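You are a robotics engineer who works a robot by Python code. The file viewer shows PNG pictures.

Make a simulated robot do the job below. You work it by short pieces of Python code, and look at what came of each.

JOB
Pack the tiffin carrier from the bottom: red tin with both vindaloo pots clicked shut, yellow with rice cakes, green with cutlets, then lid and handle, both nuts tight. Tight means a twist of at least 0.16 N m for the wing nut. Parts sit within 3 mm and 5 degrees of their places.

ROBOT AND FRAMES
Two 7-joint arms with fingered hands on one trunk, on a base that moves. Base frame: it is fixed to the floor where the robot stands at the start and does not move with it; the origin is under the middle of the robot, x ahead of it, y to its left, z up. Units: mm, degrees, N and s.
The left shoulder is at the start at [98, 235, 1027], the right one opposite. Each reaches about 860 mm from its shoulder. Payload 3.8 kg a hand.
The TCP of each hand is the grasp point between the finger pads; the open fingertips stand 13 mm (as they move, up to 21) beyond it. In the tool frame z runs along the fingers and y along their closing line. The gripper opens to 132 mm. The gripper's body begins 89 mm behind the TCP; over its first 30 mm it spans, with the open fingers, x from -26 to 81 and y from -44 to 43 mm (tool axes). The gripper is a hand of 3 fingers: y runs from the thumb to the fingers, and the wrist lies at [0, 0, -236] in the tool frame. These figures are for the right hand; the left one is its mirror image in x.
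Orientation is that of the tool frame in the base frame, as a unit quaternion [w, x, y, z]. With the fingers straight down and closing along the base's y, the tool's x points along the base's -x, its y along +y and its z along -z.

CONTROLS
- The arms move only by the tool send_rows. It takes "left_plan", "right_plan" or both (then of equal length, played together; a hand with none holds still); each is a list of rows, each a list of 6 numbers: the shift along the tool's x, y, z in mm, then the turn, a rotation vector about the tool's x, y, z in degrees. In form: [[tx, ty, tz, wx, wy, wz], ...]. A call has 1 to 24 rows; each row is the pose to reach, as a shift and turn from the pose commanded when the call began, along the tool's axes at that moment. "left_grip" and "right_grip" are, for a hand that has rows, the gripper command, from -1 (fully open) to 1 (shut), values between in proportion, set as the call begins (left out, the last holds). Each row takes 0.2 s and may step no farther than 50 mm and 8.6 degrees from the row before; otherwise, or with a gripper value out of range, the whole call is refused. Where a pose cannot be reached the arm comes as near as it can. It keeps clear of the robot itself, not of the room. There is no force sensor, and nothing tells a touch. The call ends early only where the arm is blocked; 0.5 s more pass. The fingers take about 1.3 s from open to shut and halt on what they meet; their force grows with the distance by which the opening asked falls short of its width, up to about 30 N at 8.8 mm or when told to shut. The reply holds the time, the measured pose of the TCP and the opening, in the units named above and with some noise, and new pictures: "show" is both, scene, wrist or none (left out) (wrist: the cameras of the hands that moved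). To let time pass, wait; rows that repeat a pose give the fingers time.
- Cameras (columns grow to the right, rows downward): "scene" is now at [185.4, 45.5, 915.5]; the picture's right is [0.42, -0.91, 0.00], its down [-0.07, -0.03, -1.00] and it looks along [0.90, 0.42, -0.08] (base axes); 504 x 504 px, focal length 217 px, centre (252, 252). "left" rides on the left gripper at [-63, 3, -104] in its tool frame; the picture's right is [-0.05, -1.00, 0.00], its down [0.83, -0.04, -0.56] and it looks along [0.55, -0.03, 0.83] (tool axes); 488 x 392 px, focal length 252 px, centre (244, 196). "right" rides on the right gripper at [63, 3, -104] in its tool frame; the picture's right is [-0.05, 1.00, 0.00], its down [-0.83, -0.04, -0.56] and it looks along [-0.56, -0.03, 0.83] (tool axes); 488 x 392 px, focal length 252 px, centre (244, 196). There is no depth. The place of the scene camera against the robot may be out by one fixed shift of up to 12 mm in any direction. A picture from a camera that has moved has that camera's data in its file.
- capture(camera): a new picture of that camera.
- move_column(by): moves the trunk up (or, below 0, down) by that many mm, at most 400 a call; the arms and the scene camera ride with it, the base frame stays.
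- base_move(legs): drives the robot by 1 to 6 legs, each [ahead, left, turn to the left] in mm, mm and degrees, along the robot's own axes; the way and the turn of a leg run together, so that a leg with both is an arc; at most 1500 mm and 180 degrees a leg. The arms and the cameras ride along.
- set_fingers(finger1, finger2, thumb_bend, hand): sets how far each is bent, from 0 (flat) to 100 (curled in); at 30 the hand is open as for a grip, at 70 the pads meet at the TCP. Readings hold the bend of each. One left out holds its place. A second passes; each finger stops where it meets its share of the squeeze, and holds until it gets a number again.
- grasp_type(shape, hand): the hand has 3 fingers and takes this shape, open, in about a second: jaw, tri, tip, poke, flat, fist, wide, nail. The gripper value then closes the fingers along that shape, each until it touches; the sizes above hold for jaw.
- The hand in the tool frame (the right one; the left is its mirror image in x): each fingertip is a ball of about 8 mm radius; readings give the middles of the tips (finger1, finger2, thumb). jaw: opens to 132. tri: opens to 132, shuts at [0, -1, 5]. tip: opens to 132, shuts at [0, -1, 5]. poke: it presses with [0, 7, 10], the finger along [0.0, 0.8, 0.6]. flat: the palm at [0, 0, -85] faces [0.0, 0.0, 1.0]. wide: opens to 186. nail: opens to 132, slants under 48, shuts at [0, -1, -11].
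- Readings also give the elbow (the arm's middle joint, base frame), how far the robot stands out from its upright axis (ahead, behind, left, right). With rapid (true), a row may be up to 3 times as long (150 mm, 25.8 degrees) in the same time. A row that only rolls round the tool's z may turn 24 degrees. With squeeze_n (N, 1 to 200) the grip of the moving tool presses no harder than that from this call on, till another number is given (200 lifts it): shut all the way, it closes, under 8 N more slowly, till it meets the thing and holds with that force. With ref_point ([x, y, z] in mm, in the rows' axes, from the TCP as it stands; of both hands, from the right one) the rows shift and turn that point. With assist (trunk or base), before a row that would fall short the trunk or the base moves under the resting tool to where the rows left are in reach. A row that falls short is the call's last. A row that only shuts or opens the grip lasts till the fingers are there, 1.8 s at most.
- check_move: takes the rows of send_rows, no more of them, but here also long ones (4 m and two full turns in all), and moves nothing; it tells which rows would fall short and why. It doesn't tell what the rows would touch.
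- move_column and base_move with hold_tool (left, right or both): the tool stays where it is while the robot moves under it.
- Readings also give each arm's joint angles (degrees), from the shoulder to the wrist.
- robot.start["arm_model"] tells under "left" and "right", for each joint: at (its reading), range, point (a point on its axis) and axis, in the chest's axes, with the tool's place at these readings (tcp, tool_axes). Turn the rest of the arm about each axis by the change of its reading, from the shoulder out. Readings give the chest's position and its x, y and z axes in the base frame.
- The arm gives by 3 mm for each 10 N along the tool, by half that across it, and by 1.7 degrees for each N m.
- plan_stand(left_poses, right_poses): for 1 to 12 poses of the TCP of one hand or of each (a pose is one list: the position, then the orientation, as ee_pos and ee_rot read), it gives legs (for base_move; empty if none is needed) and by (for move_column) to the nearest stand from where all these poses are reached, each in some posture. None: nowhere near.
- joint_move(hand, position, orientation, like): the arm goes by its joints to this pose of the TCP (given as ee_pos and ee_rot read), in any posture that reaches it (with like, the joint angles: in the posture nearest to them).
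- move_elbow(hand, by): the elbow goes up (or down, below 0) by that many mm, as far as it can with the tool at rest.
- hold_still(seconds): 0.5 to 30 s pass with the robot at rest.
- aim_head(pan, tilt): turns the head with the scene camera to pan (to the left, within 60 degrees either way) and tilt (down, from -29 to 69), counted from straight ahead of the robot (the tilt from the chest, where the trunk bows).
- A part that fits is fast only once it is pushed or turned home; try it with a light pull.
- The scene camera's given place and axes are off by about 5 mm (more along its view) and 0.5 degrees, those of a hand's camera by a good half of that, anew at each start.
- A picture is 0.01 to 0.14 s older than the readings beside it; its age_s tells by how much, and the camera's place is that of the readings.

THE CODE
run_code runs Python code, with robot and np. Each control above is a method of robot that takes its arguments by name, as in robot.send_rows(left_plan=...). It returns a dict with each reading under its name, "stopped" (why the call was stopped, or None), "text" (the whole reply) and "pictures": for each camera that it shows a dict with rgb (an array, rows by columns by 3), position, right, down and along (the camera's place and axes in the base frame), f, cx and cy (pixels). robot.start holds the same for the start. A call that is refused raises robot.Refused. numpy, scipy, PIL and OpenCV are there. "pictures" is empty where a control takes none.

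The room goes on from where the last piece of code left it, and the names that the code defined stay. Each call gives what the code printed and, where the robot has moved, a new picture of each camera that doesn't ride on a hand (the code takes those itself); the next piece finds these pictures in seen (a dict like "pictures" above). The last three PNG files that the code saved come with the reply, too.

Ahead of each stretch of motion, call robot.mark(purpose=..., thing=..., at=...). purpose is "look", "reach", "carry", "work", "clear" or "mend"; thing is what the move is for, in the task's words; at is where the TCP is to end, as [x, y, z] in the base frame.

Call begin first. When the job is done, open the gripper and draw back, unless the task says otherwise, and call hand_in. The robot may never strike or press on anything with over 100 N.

Request:
begin()

```text
The code runs in /workdir/runs/start0.
clock: 0.0
left_ee_pos: [440.8, 250.8, 986.9]
left_ee_rot: [0.0, 0.0, 1.0, 0.001]
left_width: 132.2
left_shape: jaw
left_bend: [30.0, 30.0, 30.0]
left_fingertips: [[-12.6, 74.4, 5.4], [11.6, 74.3, 5.1], [-0.4, -75.3, 3.2]]
left_joint angles: [110.1, 80.5, -41.3, 112.4, -69.1, 115.2, -25.3]
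left_elbow: [301.7, 481.9, 1088.5]
right_ee_pos: [487.2, -93.5, 1004.8]
right_ee_rot: [0.0, -0.001, 1.0, 0.0]
right_width: 131.8
right_shape: jaw
right_bend: [30.0, 30.0, 30.0]
right_fingertips: [[12.1, 73.9, 5.0], [-11.9, 73.7, 5.2], [-0.3, -74.6, 3.7]]
right_joint angles: [125.5, 53.0, -53.1, 94.6, 104.6, -115.2, -14.7]
right_elbow: [394.5, -346.2, 1109.8]
trunk travel left (down, up): [-325.0, 157.0]
robot x, y, heading: [-3.0, 2.4, -0.1]
stands out: [533.0, 283.0, 552.0, 416.0]
chest position: [51.3, 0.4, 1025.4]
chest axes: [[0.8578, 0.0, -0.514], [0.0, 1.0, 0.0], [0.514, 0.0, 0.8578]]
head pan, tilt: [25.1, 4.3]
at 0 s; pictures: scene
```

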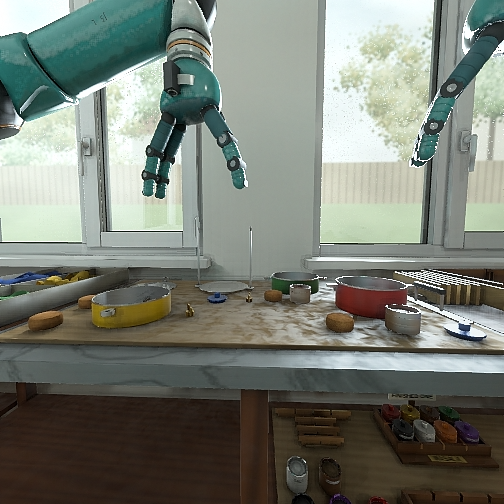

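```python
from PIL import Image
import json
print(robot.start.keys())
print(robot.start['arm_model'])
def save(p,name,scale=2):
    im=Image.fromarray(np.asarray(p['rgb']).astype(np.uint8))
    im=im.resize((im.width*scale,im.height*scale),Image.LANCZOS)
    im.save(name)
P={}
for c in ['scene','left','right']:
    r=robot.capture(camera=c)
    p=r['pictures'][c]
    P[c]=p
    print(c,{k:v for k,v in p.items() if k!='rgb'})
    save(p,f'{c}0.png')
print(r['text'])
```

```text
dict_keys(['stopped', 'text', 'clock', 'left_ee_pos', 'left_ee_rot', 'left_width', 'left_shape', 'left_bend', 'left_fingertips', 'left_joint angles', 'left_elbow', 'right_ee_pos', 'right_ee_rot', 'right_width', 'right_shape', 'right_bend', 'right_fingertips', 'right_joint angles', 'right_elbow', 'trunk travel left (down, up)', 'robot x, y, heading', 'stands out', 'chest position', 'chest axes', 'head pan, tilt', 'pictures', 'arm_model'])
{'left': {'at': [110.11, 80.53, -41.34, 112.45, -69.07, 115.16, -25.26], 'range': [[-66.0, 170.0], [-23.0, 147.0], [-147.0, 147.0], [2.0, 144.0], [-164.0, 164.0], [-115.0, 115.0], [-172.0, 172.0]], 'point': [[20.0, 173.9, 0.0], [39.2, 234.8, 26.2], [79.9, 313.0, 66.0], [183.8, 479.1, 181.9], [209.4, 417.0, 255.6], [232.3, 251.4, 369.7], [260.5, 251.4, 322.5]], 'axis': [[0.0, -0.9553, -0.2955], [-0.3437, -0.2775, 0.8971], [-0.4214, -0.8082, -0.4115], [0.8571, -0.2067, -0.4719], [-0.113, 0.8183, -0.5636], [0.7756, 0.4271, 0.4647], [-0.514, 0.0002, 0.8578]], 'slides': [False, False, False, False, False, False, False], 'tcp': [353.8, 251.3, 167.0], 'tool_axes': [[-0.8578, -0.0004, -0.514], [-0.0002, 1.0, -0.0004], [0.514, -0.0002, -0.8578]]}, 'right': {'at': [125.5, 52.97, -53.09, 94.6, 104.65, -115.16, -14.74], 'range': [[-66.0, 170.0], [-23.0, 147.0], [-147.0, 147.0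], [2.0, 144.0], [-164.0, 164.0], [-115.0, 115.0], [-172.0, 172.0]], 'point': [[20.0, -173.9, 0.0], [36.6, -233.4, 30.8], [100.5, -273.9, 91.0], [250.5, -343.6, 247.4], [268.0, -270.6, 313.1], [263.7, -93.5, 410.8], [292.0, -93.5, 363.7]], 'axis': [[0.0, -0.9553, 0.2955], [0.5807, -0.2406, -0.7777], [0.6605, -0.4193, 0.6229], [-0.7502, -0.3334, 0.571], [-0.0213, 0.8753, 0.4831], [0.8291, -0.2546, 0.4977], [0.5147, -0.0001, -0.8574]], 'slides': [False, False, False, False, False, False, False], 'tcp': [385.3, -93.5, 208.2], 'tool_axes': [[-0.8574, 0.0002, -0.5147], [0.0002, 1.0, 0.0], [0.5147, -0.0001, -0.8574]]}}
scene {'position': array([185.4,  45.5, 915.5]), 'right': array([ 0.4248, -0.9053,  0.    ]), 'down': array([-0.0683, -0.032 , -0.9972]), 'along': array([ 0.9027,  0.4236, -0.0754]), 'f': 217.3, 'cx': 252.0, 'cy': 252.0, 'age_s': 0.031}
left {'position': array([ 501.7,  255.5, 1092.1]), 'right': array([ 5.320e-02, -9.986e-01,  2.000e-04]), 'down': array([-0.8299, -0.0441,  0.5563]), 'along': array([-0.5554, -0.0297, -0.831 ]), 'f': 252.1, 'cx': 244.0, 'cy': 196.0, 'age_s': 0.054}
right {'position': array([ 426.7,  -90. , 1108.9]), 'right': array([5.130e-02, 9.986e-01, 8.000e-04]), 'down': array([ 0.8302, -0.0431,  0.5559]), 'along': array([ 0.5551, -0.0279, -0.8313]), 'f': 252.1, 'cx': 244.0, 'cy': 196.0, 'age_s': 0.035}
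taken
at 0 s; pictures: scene0.png, left0.png, right0.png
```

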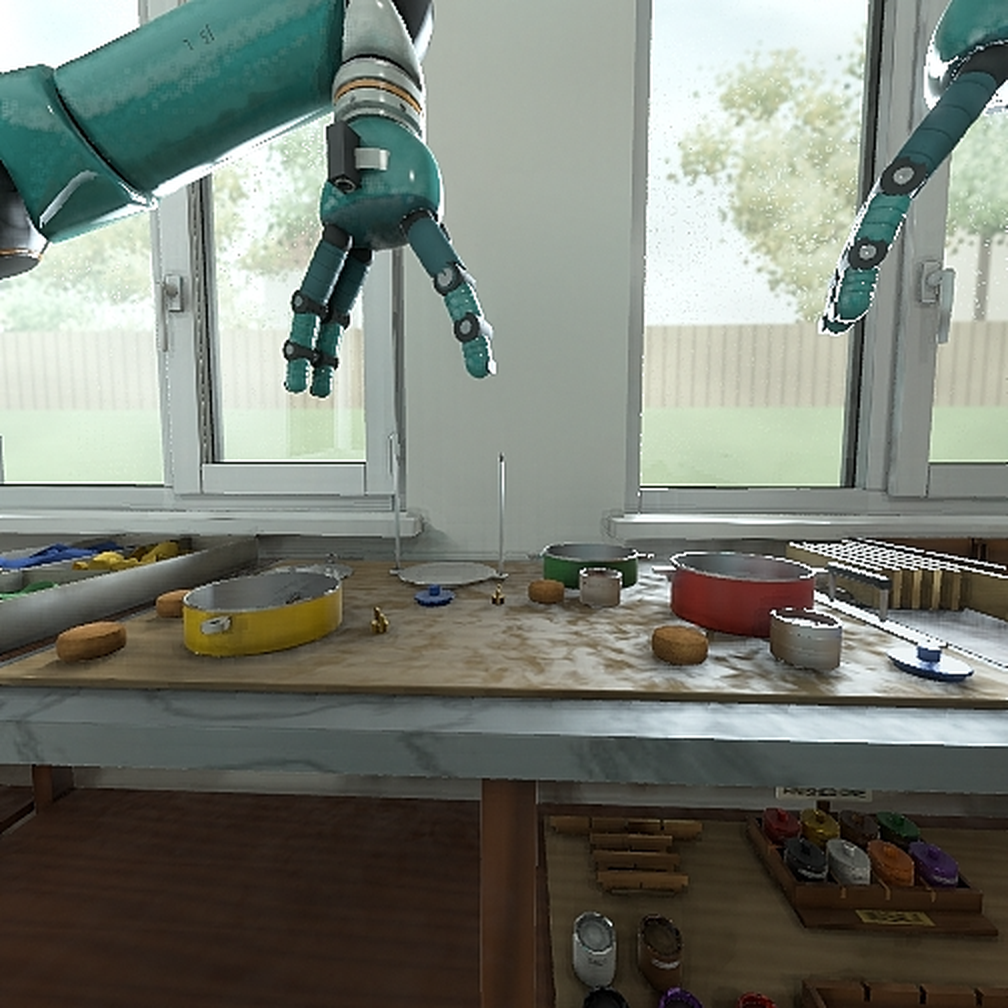

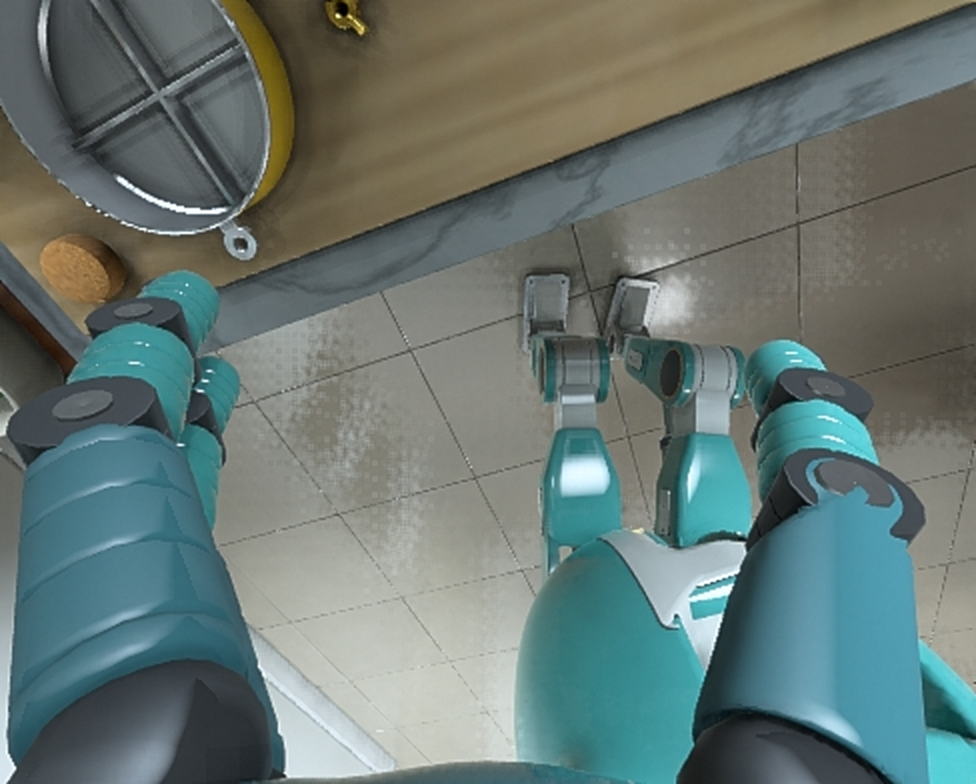

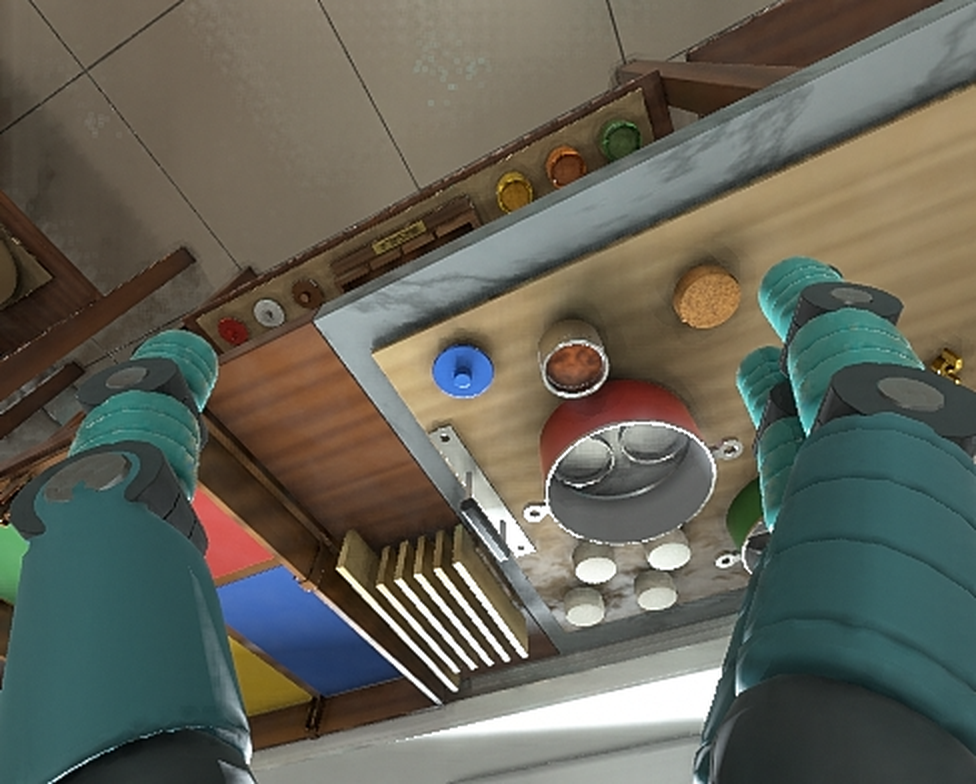

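```python
import cv2
def ray(p,u,v):
    d=np.array(p['along'])+np.array(p['right'])*(u-p['cx'])/p['f']+np.array(p['down'])*(v-p['cy'])/p['f']
    return np.array(p['position'],float), d/np.linalg.norm(d)
def onz(p,u,v,z):
    o,d=ray(p,u,v); return o+d*(z-o[2])/d[2]
def proj(p,X):
    X=np.asarray(X,float)-np.array(p['position'])
    a=X@np.array(p['along'])
    return np.stack([p['cx']+p['f']*(X@np.array(p['right']))/a, p['cy']+p['f']*(X@np.array(p['down']))/a],-1)
def tri(*obs):
    A=np.zeros((3,3));b=np.zeros(3);rs=[]
    for p,u,v in obs:
        o,d=ray(p,u,v);M=np.eye(3)-np.outer(d,d);A+=M;b+=M@o;rs.append((o,M))
    X=np.linalg.solve(A,b)
    return X.round(1),[round(float(np.linalg.norm(M@(X-o))),1) for o,M in rs]
from PIL import ImageDraw
def crop(p,box,name,scale=6,grid=10,pts=None):
    x0,y0,x1,y1=box
    im=Image.fromarray(np.asarray(p['rgb']).astype(np.uint8)).crop(box).resize(((x1-x0)*scale,(y1-y0)*scale),Image.BICUBIC)
    d=ImageDraw.Draw(im)
    if grid:
        for x in range((x0//grid+1)*grid,x1,grid):
            X=(x-x0)*scale; d.line([(X,0),(X,6)],fill=(255,0,255)); 
            if x%(2*grid)==0: d.text((X+2,6),str(x),fill=(255,0,255))
        for y in range((y0//grid+1)*grid,y1,grid):
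            Y=(y-y0)*scale; d.line([(0,Y),(6,Y)],fill=(255,0,255)); 
            if y%(2*grid)==0: d.text((8,Y-5),str(y),fill=(255,0,255))
    if pts is not None:
        for (u,v) in pts:
            X=(u-x0)*scale;Y=(v-y0)*scale
            d.ellipse([X-1.5,Y-1.5,X+1.5,Y+1.5],fill=(255,0,0))
    im.save(name); return im
crop(P['scene'],(0,200,260,370),'a.png',5)
crop(P['scene'],(244,200,504,370),'b.png',5)
crop(P['right'],(170,110,490,330),'c.png',4)
```

```text
at 0 s; pictures: a.png, b.png, c.png
```

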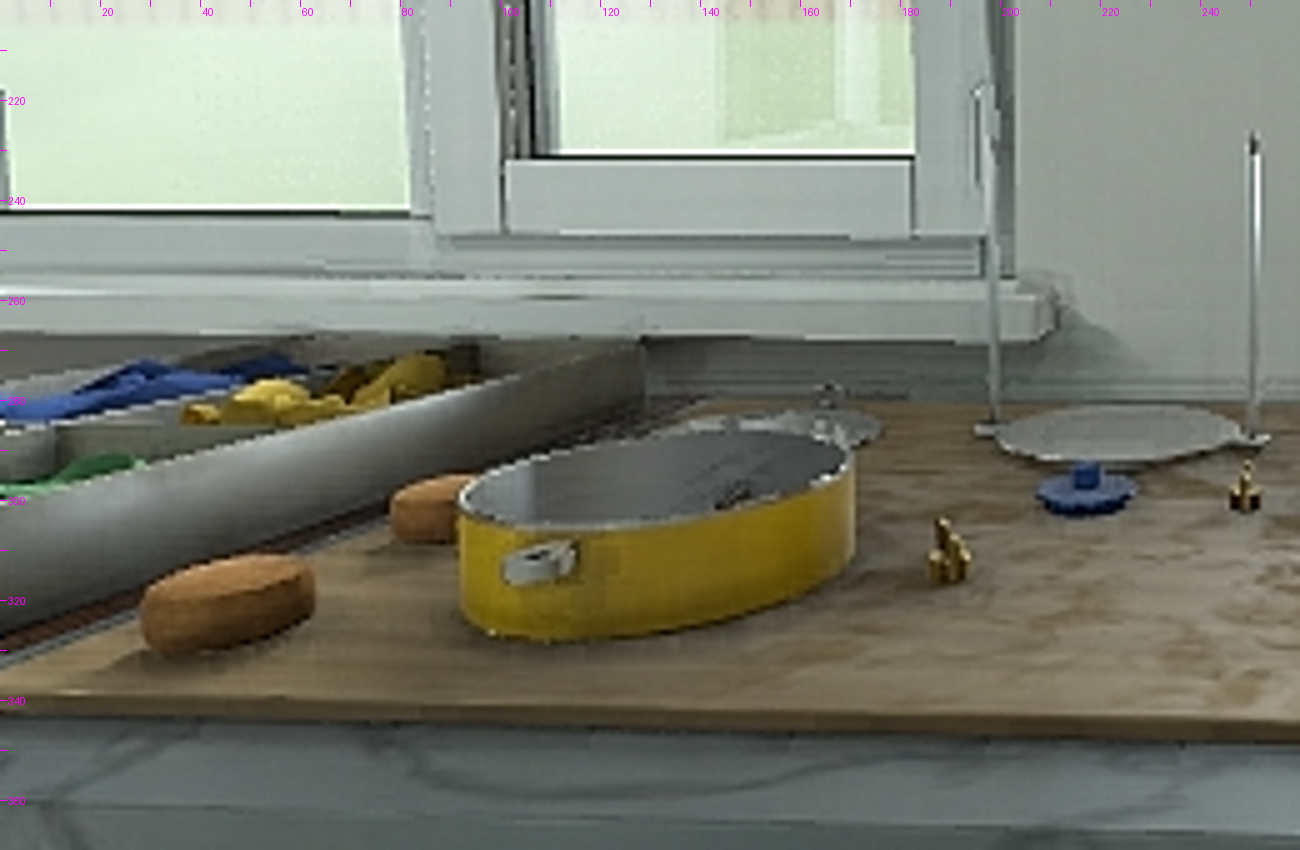

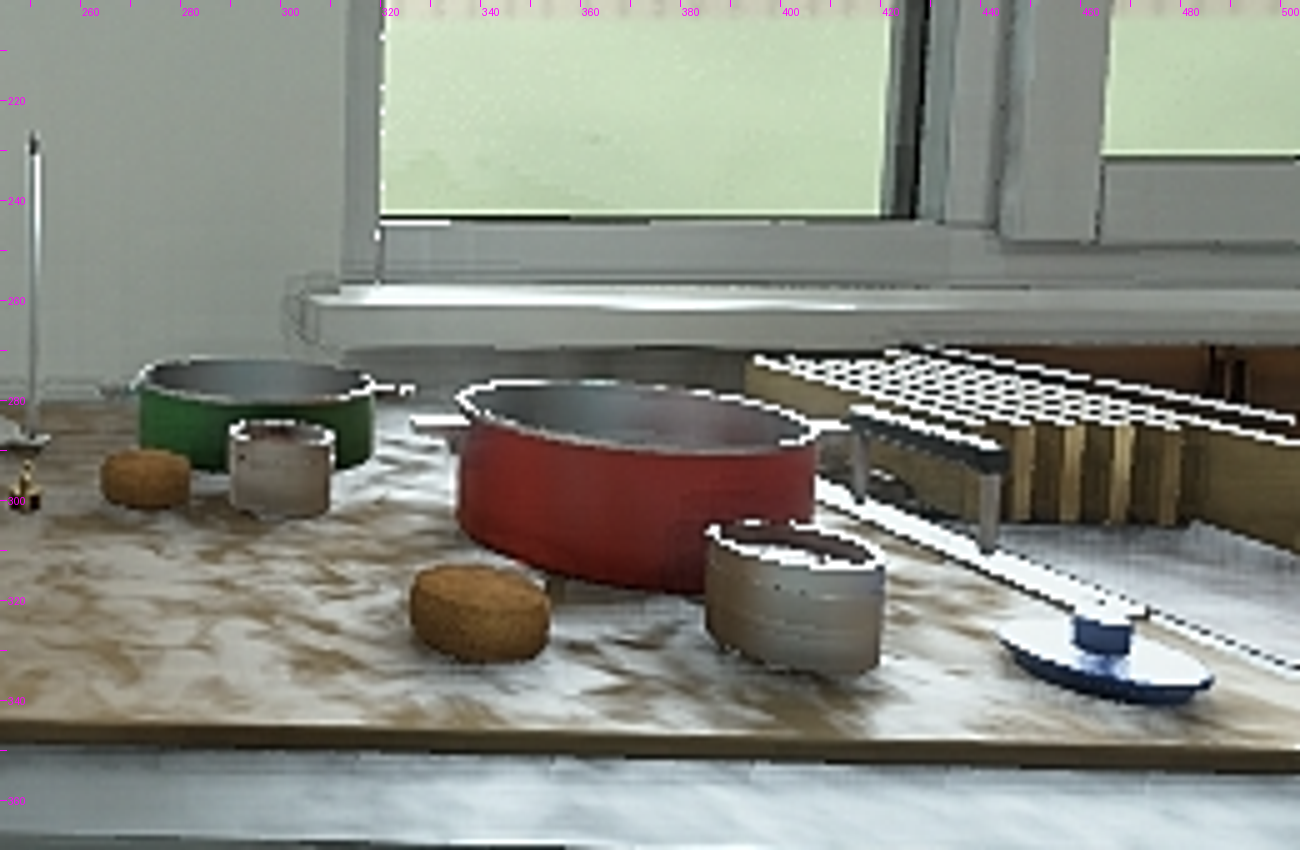

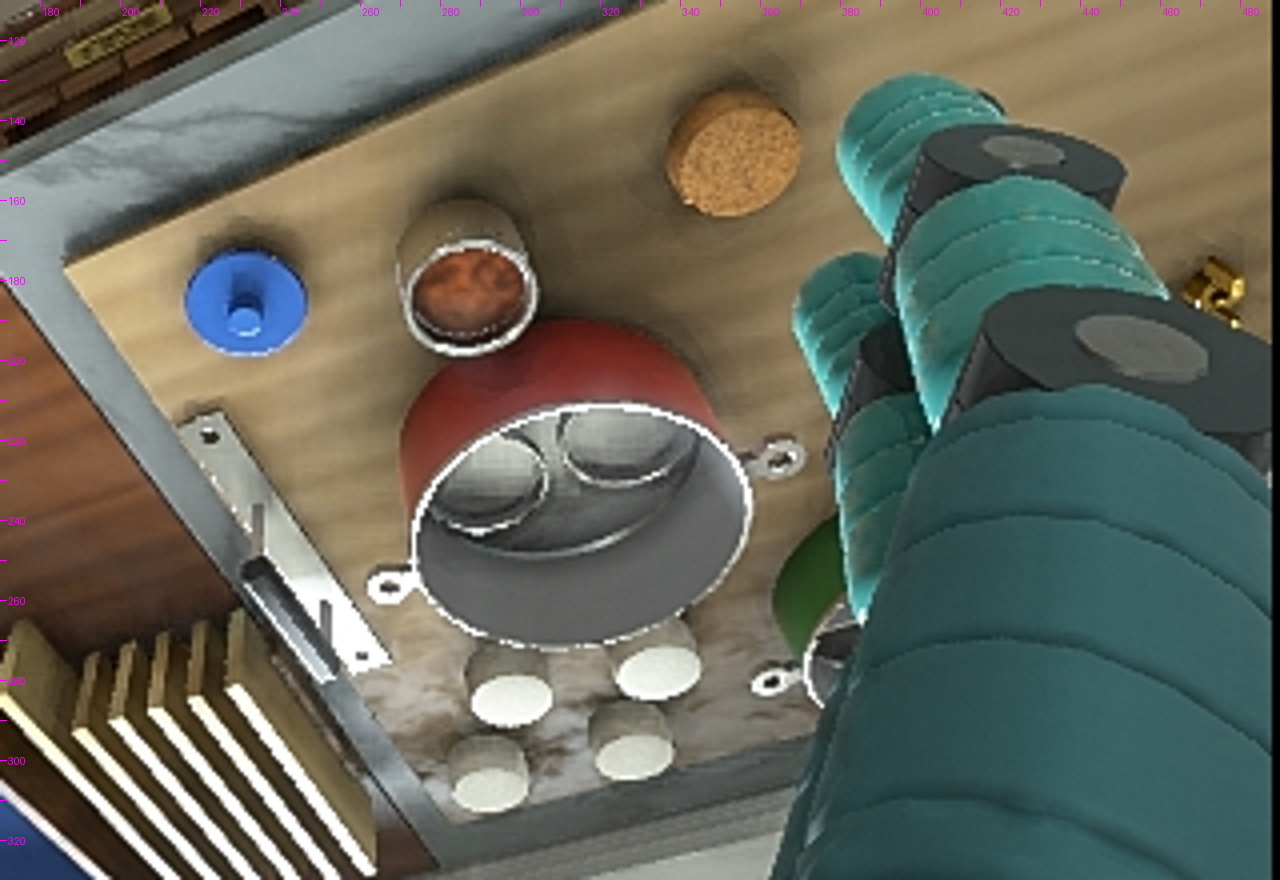

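```python
S,L,R=P['scene'],P['left'],P['right']
print('knob',tri((S,464.5,323),(R,230.8,189.5)))
print('cutlet',tri((S,340,316.5),(R,354,150.5)))
print('pot rim',tri((S,403,309),(R,287,184)))
print('red earL',tri((S,329,284.5),(R,365,224)))
print('green earR',tri((S,323.5,277.5),(R,362.5,280.5)))
print('yellow ear',tri((S,106,312),(L,120,121.5)))
print('wingnut',tri((S,190,313),(L,171,5)))
print('cutletL',tri((S,45,315),(L,37,135)))
crop(L,(0,0,240,190),'a.png',5)
```

```text
knob (array([ 636.6, -120.1,  775.5]), [1.2, 1.2])
cutlet (array([580.7,  61.3, 775.2]), [2.2, 2.2])
pot rim (array([622.1, -35. , 790.3]), [1.4, 1.4])
red earL (array([694.4,  90.6, 804.2]), [3.2, 3.2])
green earR (array([851.1, 122.7, 790.8]), [1.6, 1.6])
yellow ear (array([397.2, 401.7, 791. ]), [3.4, 3.4])
wingnut (array([515.7, 334.4, 761.8]), [2.1, 2.1])
cutletL (array([367.4, 521.6, 776.3]), [4.5, 4.5])
at 0 s; pictures: a.png
```

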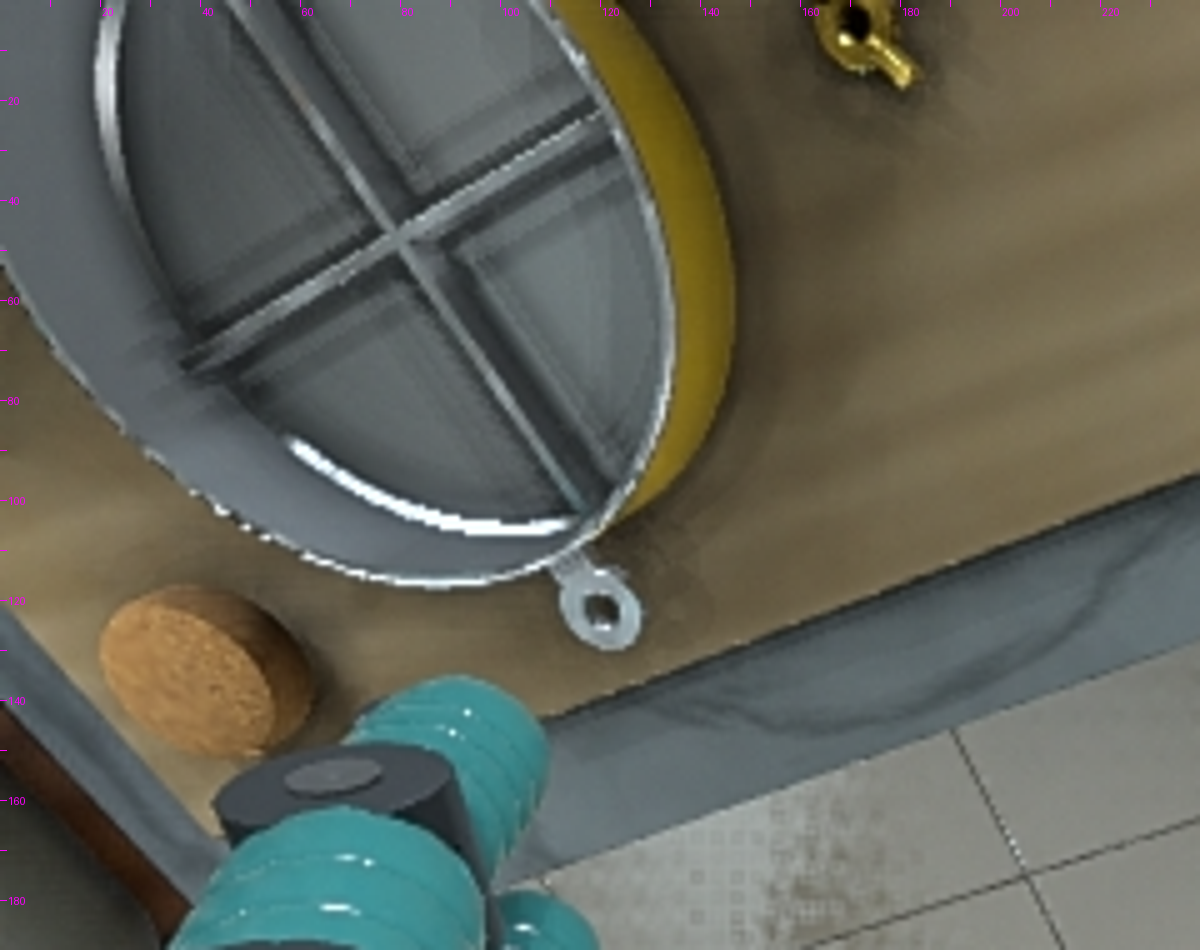

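```python
z0=755
for n,(u,v) in dict(rodL=(198.5,286),rodR=(250.5,287.5),plate=(224,287),bluelid2=(216.5,300),nut2=(249,301),wing=(190,315),cut2=(273,299),pot2=(300,301),green=(295,290),lid=(158,286),cutL=(46,325),cutL2=(90,305),yellow=(131,318),boardFL=(0,340),boardF=(250,344),boardFR=(500,350),boardB=(230,280.5)).items():
    print(n,onz(S,u,v,z0).round(0))
for n,(u,v,z) in dict(corner=(186,176,755),cornerB=(284,316,755),edge=(337,111,755),rc1=(298,285,780),rc2=(334.5,278.5,780),rc3=(292.5,307,780),rc4=(328.5,299,780),h1=(222.5,219,757),h2=(260.5,274,757),redL=(365,224,804),redR=(267.5,256.5,804),nutR=(474,183,762),tablecorner=(157,160,750)).items():
    print(n,onz(R,u,v,z).round(0))
for n,(u,v,z) in dict(e1=(108,143,755),e2=(488,2,755),cross=(80,47,765),t1=(108,174,750),t2=(488,40,750)).items():
    print(n,onz(L,u,v,z).round(0))
```

```text
rodL [731. 490. 755.]
rodR [784. 331. 755.]
plate [755. 409. 755.]
bluelid2 [630. 352. 755.]
nut2 [657. 275. 755.]
wing [521. 342. 755.]
cut2 [698. 227. 755.]
pot2 [710. 161. 755.]
green [812. 199. 755.]
lid [677. 607. 755.]
cutL [372. 543. 755.]
cutL2 [472. 595. 755.]
yellow [459. 435. 755.]
boardFL [313. 535. 755.]
boardF [466. 180. 755.]
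boardFR [ 600. -145.  755.]
boardB [848. 443. 755.]
corner [ 620. -193.  755.]
cornerB [1025.  -21.  755.]
edge [529.  33. 755.]
rc1 [872.  -2. 780.]
rc2 [855.  70. 780.]
rc3 [949.  -9. 780.]
rc4 [923.  68. 780.]
h1 [ 709. -143.  757.]
h2 [862. -77. 757.]
redL [693.  87. 804.]
redR [758. -66. 804.]
nutR [652. 267. 762.]
tablecorner [ 592. -234.  750.]
e1 [356. 440. 755.]
e2 [538.  -2. 755.]
cross [474. 438. 765.]
t1 [303. 455. 750.]
t2 [505. -27. 750.]
at 0 s; pictures: none, as the robot has not moved
```

```python
print('feet',onz(L,275,137,20).round(0),onz(L,320,139,20).round(0))
print('knee?',[onz(L,290,170,z).round(0) for z in (100,200,300,400,500)])
print('leg foot',onz(R,311,33,0).round(0),onz(R,316,42,0).round(0))
from scipy.spatial.transform import Rotation as Rot
def q2R(q): return Rot.from_quat([q[1],q[2],q[3],q[0]]).as_matrix()
def R2q(M):
    q=Rot.from_matrix(M).as_quat(); return [float(q[3]),float(q[0]),float(q[1]),float(q[2])]
RD=np.diag([-1.,1,-1])
def Rz(a): return Rot.from_euler('z',a,degrees=True).as_matrix()
def down(yaw): return Rz(yaw)@RD
def pose(p,M): return [float(x) for x in p]+R2q(M)
r=robot.plan_stand(left_poses=[pose((755,409,800),down(22)),pose((755,409,970),down(22)),pose((372,543,770),down(22)),pose((677,607,770),down(22))],
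   right_poses=[pose((755,409,800),down(22)),pose((755,409,970),down(22)),pose((949,-9,770),down(22)),pose((636,-120,770),down(22))])
print(r['text'])
r=robot.plan_stand(left_poses=[pose((755,409,800),down(22)),pose((755,409,970),down(22)),pose((372,543,770),down(22)),pose((677,607,770),down(22))])
print(r['text'])
r=robot.plan_stand(right_poses=[pose((755,409,800),down(22)),pose((755,409,970),down(22)),pose((949,-9,770),down(22)),pose((636,-120,770),down(22))])
print(r['text'])
```

```text
feet [106.  97.  20.] [ 108. -104.   20.]
knee? [array([-12.,  24., 100.]), array([ 40.,  47., 200.]), array([ 91.,  71., 300.]), array([143.,  94., 400.]), array([195., 117., 500.])]
leg foot [456. 157.   0.] [486. 179.   0.]
legs: None
by: None
legs: [[150.0, 75.0, 0.0], [0.0, 0.0, -15.0]]
by: 0.0
legs: [[150.0, 150.0, 0.0], [0.0, 0.0, 60.0]]
by: 0.0
at 0 s; pictures: scene
```

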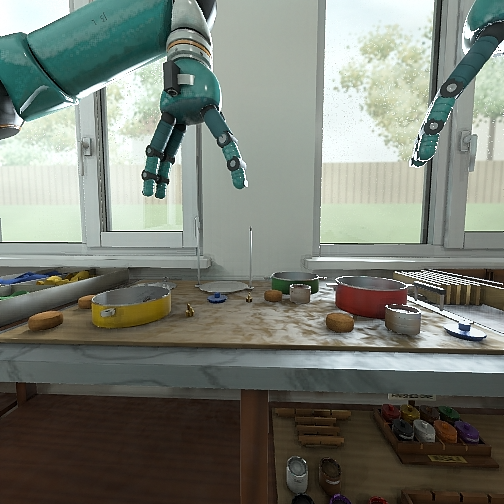

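```python
from scipy.optimize import least_squares
AM=robot.start['arm_model']
def fk(h,q,links=False):
    m=AM[h]; Rm=np.eye(3); t=np.zeros(3); pts=[]
    for i in range(7):
        a=np.array(m['axis'][i]);a=a/np.linalg.norm(a);p=np.array(m['point'][i])
        pts.append(Rm@p+t)
        Ri=Rot.from_rotvec(a*np.radians(q[i]-m['at'][i])).as_matrix()
        t=t+Rm@(p-Ri@p); Rm=Rm@Ri
    T=np.array(m['tool_axes']).T
    if links: return Rm@np.array(m['tcp'])+t, Rm@T, pts
    return Rm@np.array(m['tcp'])+t, Rm@T
def chest(r): return np.array(r['chest position']),np.array(r['chest axes']).T
cp,cR=chest(robot.start)
for h in ('left','right'):
    p,M=fk(h,robot.start[h+'_joint angles']); print(cp+cR@p,(cR@M).round(3))
def ik(h,p,M,ch,q0=None,n=1,margin=2,seed=0):
    cp,cR=ch; pl=cR.T@(np.array(p)-cp); Ml=cR.T@M
    rg=np.array(AM[h]['range']); lo=rg[:,0]+margin; hi=rg[:,1]-margin
    rs=np.random.RandomState(seed); out=[]
    for k in range(n):
        qs=np.clip(q0 if (q0 is not None and k==0) else (lo+(hi-lo)*rs.rand(7)),lo+.01,hi-.01)
        def f(q):
            a,B=fk(h,q); return np.r_[a-pl,3*np.degrees(Rot.from_matrix(B@Ml.T).as_rotvec()),0.002*(q-qs)]
        s=least_squares(f,qs,bounds=(lo,hi),max_nfev=60)
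        out.append((float(np.linalg.norm(s.fun[:6])),s.x))
        if out[-1][0]<0.5: break
    out.sort(key=lambda x:x[0]); return out[0]
TH=22.4
Nn=np.array([np.cos(np.radians(TH)),np.sin(np.radians(TH)),0]);Ll=np.array([-Nn[1],Nn[0],0])
def tf(p): return np.array([np.dot(p[:2],Nn[:2]),np.dot(p[:2],Ll[:2])]).round(0)
def ft(n,l,z): return Nn*n+Ll*l+np.array([0,0,z])
def chest_at(n,l,hd,loc=(cp-np.array([-3,2.4,0]),cR)):
    return ft(n,l,0)+Rz(hd)@loc[0], Rz(hd)@loc[1]
import time
t=time.time()
for nb in (150,200,250):
  ch=chest_at(nb,0,TH)
  for h,p in [('left',(755,409,800)),('left',(755,409,970)),('right',(755,409,800)),('right',(755,409,970)),('right',(949,-9,770)),('left',(677,607,770)),('left',(372,543,770))]:
    e,q=ik(h,p,down(TH),ch,robot.start[h+'_joint angles'],n=3)
    print(nb,h,p,round(e,1),q.round(0))
print(time.time()-t)
```

```text
[440.82698176 251.75100838 986.9476297 ] [[-1. -0.  0.]
 [-0.  1. -0.]
 [-0. -0. -1.]]
[ 489.04036065  -93.52050497 1005.95618272] [[-1.     0.002  0.001]
 [ 0.002  1.    -0.001]
 [-0.001 -0.001 -1.   ]]
150 left (755, 409, 800) 0.0 [119.  24. -68.  24. -97.  92. -64.]
150 left (755, 409, 970) 11.3 [ 136.   22.  -62.   11.   79. -104.  109.]
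150 right (755, 409, 800) 36.6 [126.   3. -72.  11.  87. -80. -56.]
150 right (755, 409, 970) 49.1 [141.   8. -81.  11. 100. -90. -56.]
150 right (949, -9, 770) 8.4 [112.  42. -66.  11.  83. -86. -96.]
150 left (677, 607, 770) 0.0 [109.  47. -65.  34. -97.  90. -79.]
150 left (372, 543, 770) 0.0 [ 83. 107. -62. 127. -85.  73. -45.]
200 left (755, 409, 800) 0.0 [112.  37. -63.  58. -99.  96. -46.]
200 left (755, 409, 970) 0.0 [130.  36. -63.  45. -92. 109. -51.]
200 right (755, 409, 800) 10.9 [125.   1. -62.  11.  77. -89. -54.]
200 right (755, 409, 970) 24.2 [142.   7. -82.  11. 103. -97. -54.]
200 right (949, -9, 770) 0.0 [104.  60. -65.  49.  87. -89. -77.]
200 left (677, 607, 770) 0.0 [101.  59. -61.  62. -96.  92. -65.]
200 left (372, 543, 770) 0.0 [ 86. 115. -69. 137. -86.  67. -43.]
250 left (755, 409, 800) 0.0 [108.  44. -62.  77. -97.  97. -34.]
250 left (755, 409, 970) 0.0 [125.  44. -59.  67. -89. 112. -37.]
250 right (755, 409, 800) 0.0 [122.  13. -71.  43.  86. -92. -35.]
250 right (755, 409, 970) 0.0 [ 141.    6.  -69.   15.   92. -106.  -49.]
250 right (949, -9, 770) 0.0 [ 97.  70. -60.  71.  87. -90. -67.]
250 left (677, 607, 770) 0.0 [ 94.  67. -55.  80. -96.  93. -56.]
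250 left (372, 543, 770) 0.0 [ -5.  87.  34. 142. -92.  91. -41.]
3.8154778480529785
at 0 s; pictures: none, as the robot has not moved
```

```python
robot.mark(purpose='reach',thing='tiffin carrier parts',at=[487,-93,1105])
r=robot.move_column(by=100)
print(r['text'])
```

```text
clock: 1.8
left_ee_pos: [440.8, 251.4, 1086.0]
left_ee_rot: [0.0, 0.0, 1.0, 0.0]
left_width: 132.2
left_shape: jaw
left_bend: [30.0, 30.0, 30.0]
left_fingertips: [[-12.6, 74.4, 5.4], [11.6, 74.3, 5.1], [-0.4, -75.3, 3.2]]
left_joint angles: [99.0, 74.7, -42.3, 107.1, -73.2, 114.8, -29.2]
left_elbow: [285.7, 470.3, 1188.9]
right_ee_pos: [489.8, -92.0, 1104.2]
right_ee_rot: [0.0, -0.001, 1.0, 0.001]
right_width: 131.8
right_shape: jaw
right_bend: [30.0, 30.0, 30.0]
right_fingertips: [[12.1, 73.9, 5.0], [-11.9, 73.7, 5.2], [-0.3, -74.6, 3.7]]
right_joint angles: [113.9, 48.3, -52.3, 88.4, 100.8, -114.8, -20.3]
right_elbow: [370.0, -336.1, 1211.1]
trunk travel left (down, up): [-425.0, 57.0]
robot x, y, heading: [-3.0, 2.4, -0.1]
stands out: [536.0, 280.0, 544.0, 409.0]
chest position: [24.1, 0.5, 1124.9]
chest axes: [[0.9377, 0.0, -0.3475], [0.0, 1.0, -0.0001], [0.3475, 0.0, 0.9377]]
head pan, tilt: [25.1, 4.3]
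at 2 s; pictures: scene
```

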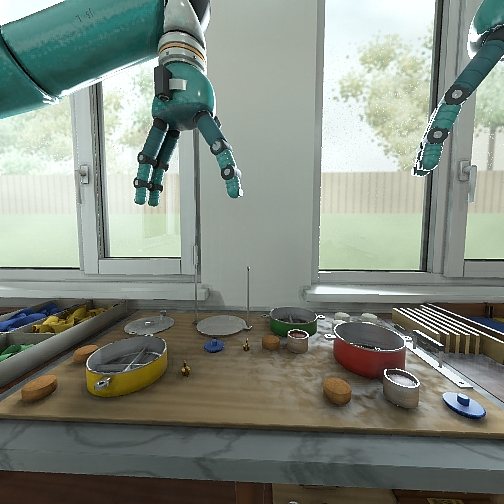

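```python
S1=seen['scene']; print({k:v for k,v in S1.items() if k!='rgb'})
L1=robot.capture(camera='left')['pictures']['left'];R1=robot.capture(camera='right')['pictures']['right']
crop(S1,(0,250,260,440),'a.png',5);crop(S1,(244,250,504,440),'b.png',5)
save(R1,'c.png')
cp1,cR1=chest(r)
for nb,lb in ((230,0),(260,0),(260,50),(290,30)):
  ch=chest_at(nb,lb,TH,(cp1-np.array([-3,2.4,0]),cR1))
  for h,p in [('left',(755,409,800)),('left',(755,409,970)),('right',(755,409,800)),('right',(755,409,970)),('right',(949,-9,770)),('left',(677,607,770)),('left',(372,543,770)),('right',(581,61,770))]:
    e,q=ik(h,p,down(TH),ch,r[h+'_joint angles'],n=3)
    print(nb,lb,h,p,round(e,1),q.round(0))
```

```text
{'position': array([ 199.7,   45.5, 1027.5]), 'right': array([ 4.248e-01, -9.053e-01, -1.000e-04]), 'down': array([-0.0687, -0.0321, -0.9971]), 'along': array([ 0.9027,  0.4236, -0.0758]), 'f': 217.3, 'cx': 252.0, 'cy': 252.0, 'age_s': 0.032}
230 0 left (755, 409, 800) 0.0 [  94.   31.  -67.   55. -102.   86.  -47.]
230 0 left (755, 409, 970) 0.0 [108.  35. -62.  57. -95. 101. -46.]
230 0 right (755, 409, 800) 15.3 [108.  -4. -80.  11.  92. -77. -53.]
230 0 right (755, 409, 970) 12.5 [124.   1. -81.  11. 100. -92. -54.]
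230 0 right (949, -9, 770) 0.0 [ 84.  50. -60.  42.  81. -81. -81.]
230 0 left (677, 607, 770) 0.0 [  83.   51.  -63.   57. -100.   81.  -67.]
230 0 left (372, 543, 770) 0.0 [  57.  100.  -67.  132. -105.   60.  -36.]
230 0 right (581, 61, 770) 0.0 [ 70.  62. -68. 134.  66. -87.  -3.]
260 0 left (755, 409, 800) 0.0 [ 94.  36. -71.  67. -99.  84. -39.]
260 0 left (755, 409, 970) 0.0 [105.  40. -60.  69. -94. 102. -38.]
260 0 right (755, 409, 800) 0.3 [107.  -5. -72.  11.  84. -81. -52.]
260 0 right (755, 409, 970) 0.0 [120.   5. -67.  24.  87. -97. -45.]
260 0 right (949, -9, 770) 0.0 [ 79.  57. -59.  58.  81. -81. -73.]
260 0 left (677, 607, 770) 0.0 [  80.   56.  -61.   69. -100.   82.  -61.]
260 0 left (372, 543, 770) 0.0 [  57.  104.  -71.  137. -108.   57.  -33.]
260 0 right (581, 61, 770) 0.0 [ 68.  62. -68. 140.  64. -89.   2.]
260 50 left (755, 409, 800) 0.0 [ 98.  29. -75.  61. -96.  82. -37.]
260 50 left (755, 409, 970) 0.0 [109.  33. -62.  63. -94. 101. -37.]
260 50 right (755, 409, 800) 0.0 [101.  13. -71.  43.  80. -84. -40.]
260 50 right (755, 409, 970) 0.0 [115.  19. -67.  46.  88. -98. -38.]
260 50 right (949, -9, 770) 0.0 [ 79.  58. -58.  51.  82. -81. -81.]
260 50 left (677, 607, 770) 0.0 [  81.   52.  -62.   71. -102.   83.  -55.]
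260 50 left (372, 543, 770) 0.0 [  54.   95.  -63.  141. -112.   66.  -23.]
260 50 right (581, 61, 770) 0.0 [ 66.  73. -68. 141.  65. -82.  -5.]
290 30 left (755, 409, 800) 0.0 [ 98.  37. -80.  74. -94.  80. -31.]
290 30 left (755, 409, 970) 0.0 [105.  39. -60.  76. -93. 103. -31.]
290 30 right (755, 409, 800) 0.0 [101.  15. -74.  52.  81. -84. -31.]
290 30 right (755, 409, 970) 0.0 [116.  20. -70.  55.  92. -96. -30.]
290 30 right (949, -9, 770) 0.0 [ 74.  64. -57.  66.  81. -81. -72.]
290 30 left (677, 607, 770) 0.0 [  78.   58.  -61.   80. -102.   82.  -52.]
290 30 left (372, 543, 770) 1.3 [   4.   64.   -0.  142. -119.   99.  -43.]
290 30 right (581, 61, 770) 9.3 [  37.   50.  -35.  142. -124.  113.  164.]
at 2 s; pictures: a.png, b.png, c.png
```

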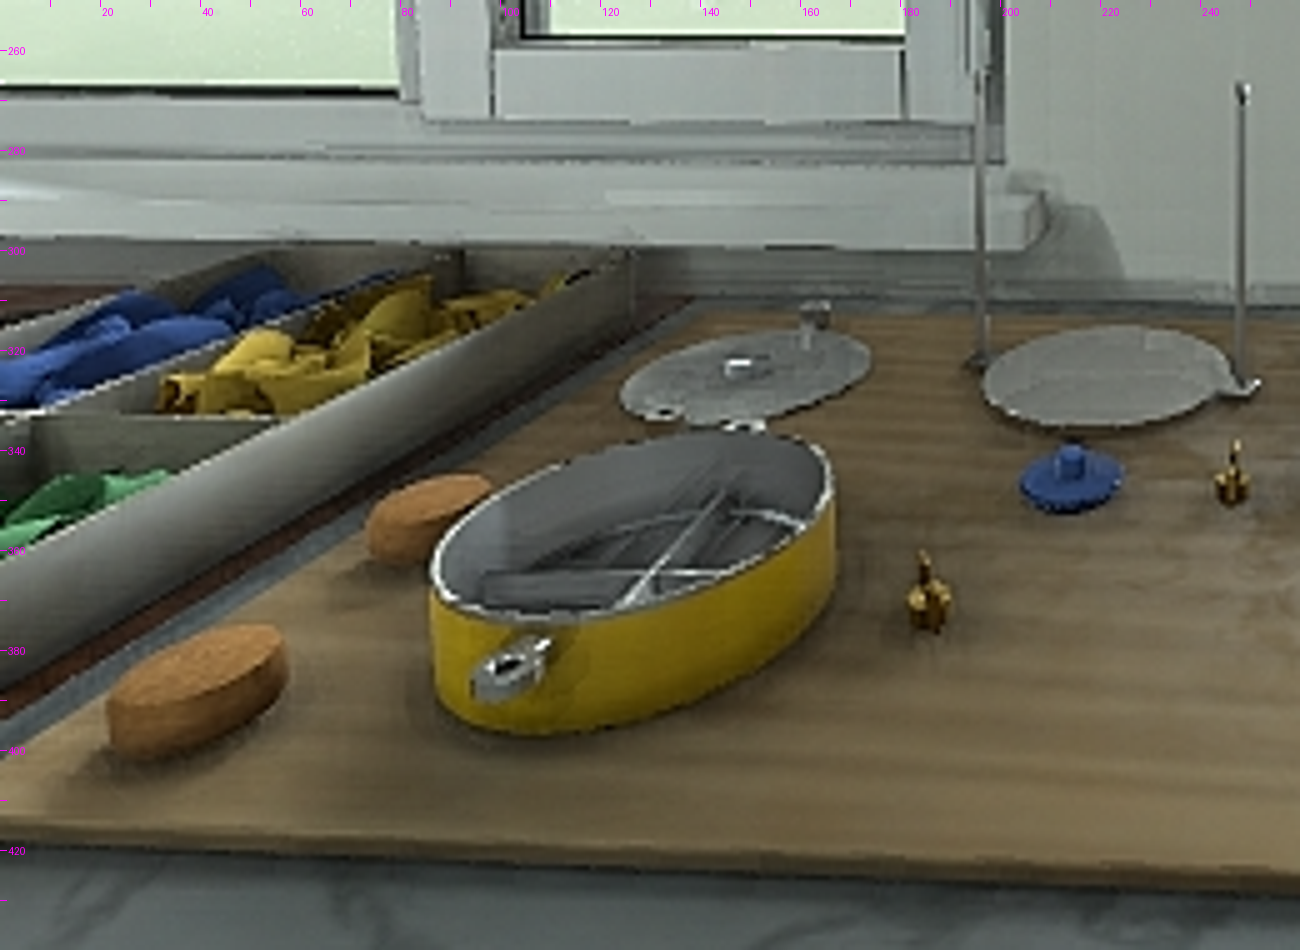

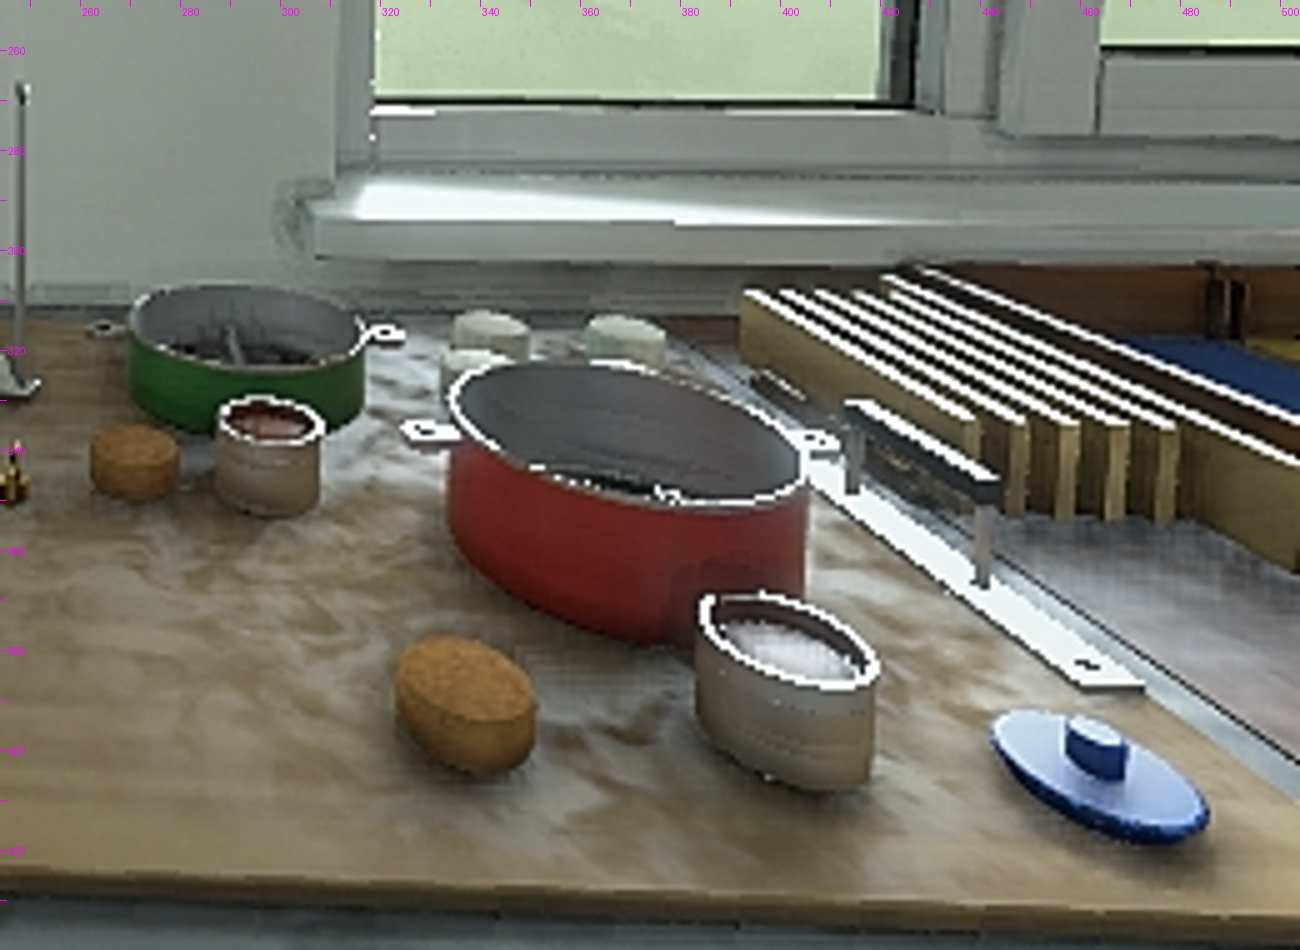

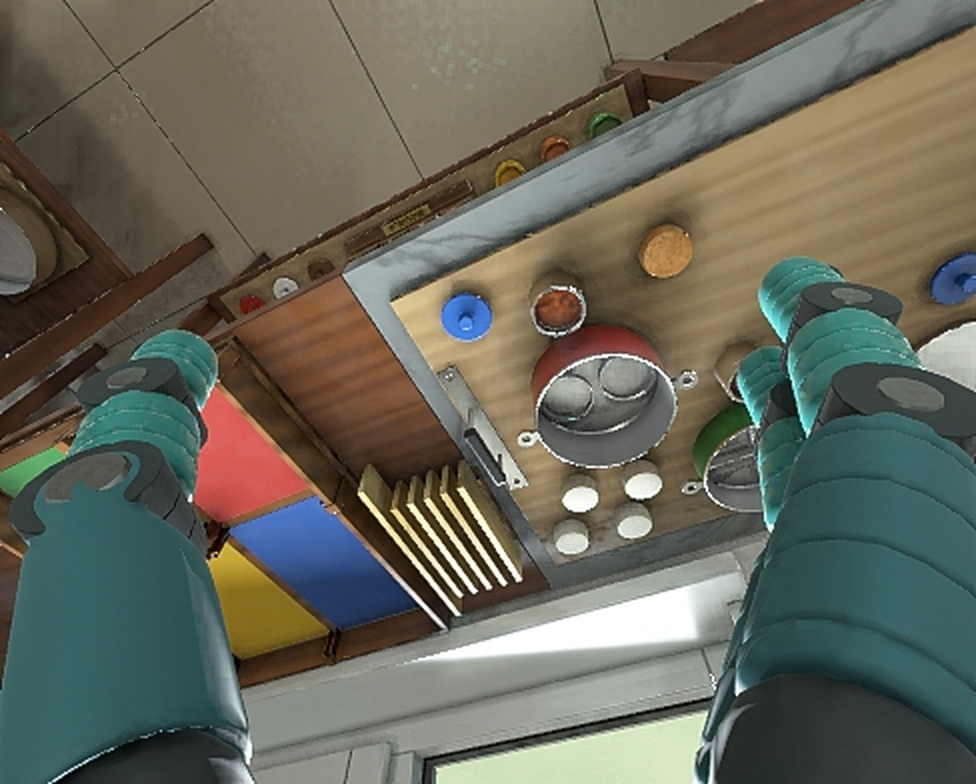

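```python
tgt=ft(255,35,0)[:2]-np.array([-3,2.4]); th=TH+0.1
v=(Rz(-th/2+0.1)[:2,:2]@tgt)/np.sinc(np.radians(th/2)/np.pi)
print(v)
robot.mark(purpose='reach',thing='tiffin carrier parts',at=[712,230,1104])
r=robot.base_move(legs=[[float(v[0]),float(v[1]),th]])
print(r['text'])
r=robot.aim_head(pan=0,tilt=40)
S2=r['pictures']['scene']; print({k:v for k,v in S2.items() if k!='rgb'})
L2=robot.capture(camera='left')['pictures']['left'];R2=robot.capture(camera='right')['pictures']['right']
save(S2,'a.png',3);save(L2,'b.png');save(R2,'c.png')
```

```text
[247.33756293  81.66440997]
clock: 8.1
left_ee_pos: [528.9, 457.4, 1086.2]
left_ee_rot: [0.001, -0.148, 0.989, 0.0]
left_width: 132.2
left_shape: jaw
left_bend: [30.0, 30.0, 30.0]
left_fingertips: [[-12.6, 74.4, 5.4], [11.6, 74.3, 5.1], [-0.4, -75.3, 3.2]]
left_joint angles: [99.2, 74.8, -42.2, 107.2, -73.2, 114.9, -29.1]
left_elbow: [319.3, 621.1, 1190.1]
right_ee_pos: [676.4, 142.6, 1105.5]
right_ee_rot: [0.001, -0.148, 0.989, 0.001]
right_width: 131.8
right_shape: jaw
right_bend: [30.0, 30.0, 30.0]
right_fingertips: [[12.1, 73.9, 5.0], [-11.9, 73.7, 5.2], [-0.3, -74.6, 3.7]]
right_joint angles: [114.1, 48.3, -52.3, 88.3, 101.0, -115.0, -20.2]
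right_elbow: [629.3, -122.1, 1209.7]
trunk travel left (down, up): [-423.0, 58.0]
robot x, y, heading: [182.4, 90.9, 16.6]
stands out: [535.0, 280.0, 544.0, 409.0]
chest position: [203.9, 95.0, 1126.1]
chest axes: [[0.8968, 0.2743, -0.347], [-0.2925, 0.9563, 0.0], [0.3319, 0.1015, 0.9378]]
head pan, tilt: [25.1, 4.3]
stopped in leg 1: the robot was blocked (the scanner: something stands in the base's way); the commanded pose is now the measured one
{'position': array([371.7, 146.5, 962.1]), 'right': array([ 0.2924, -0.9563,  0.    ]), 'down': array([-0.6137, -0.1876, -0.7669]), 'along': array([ 0.7334,  0.2242, -0.6417]), 'f': 217.3, 'cx': 252.0, 'cy': 252.0, 'age_s': 0.054}
at 9 s; pictures: scene, a.png, b.png, c.png
```

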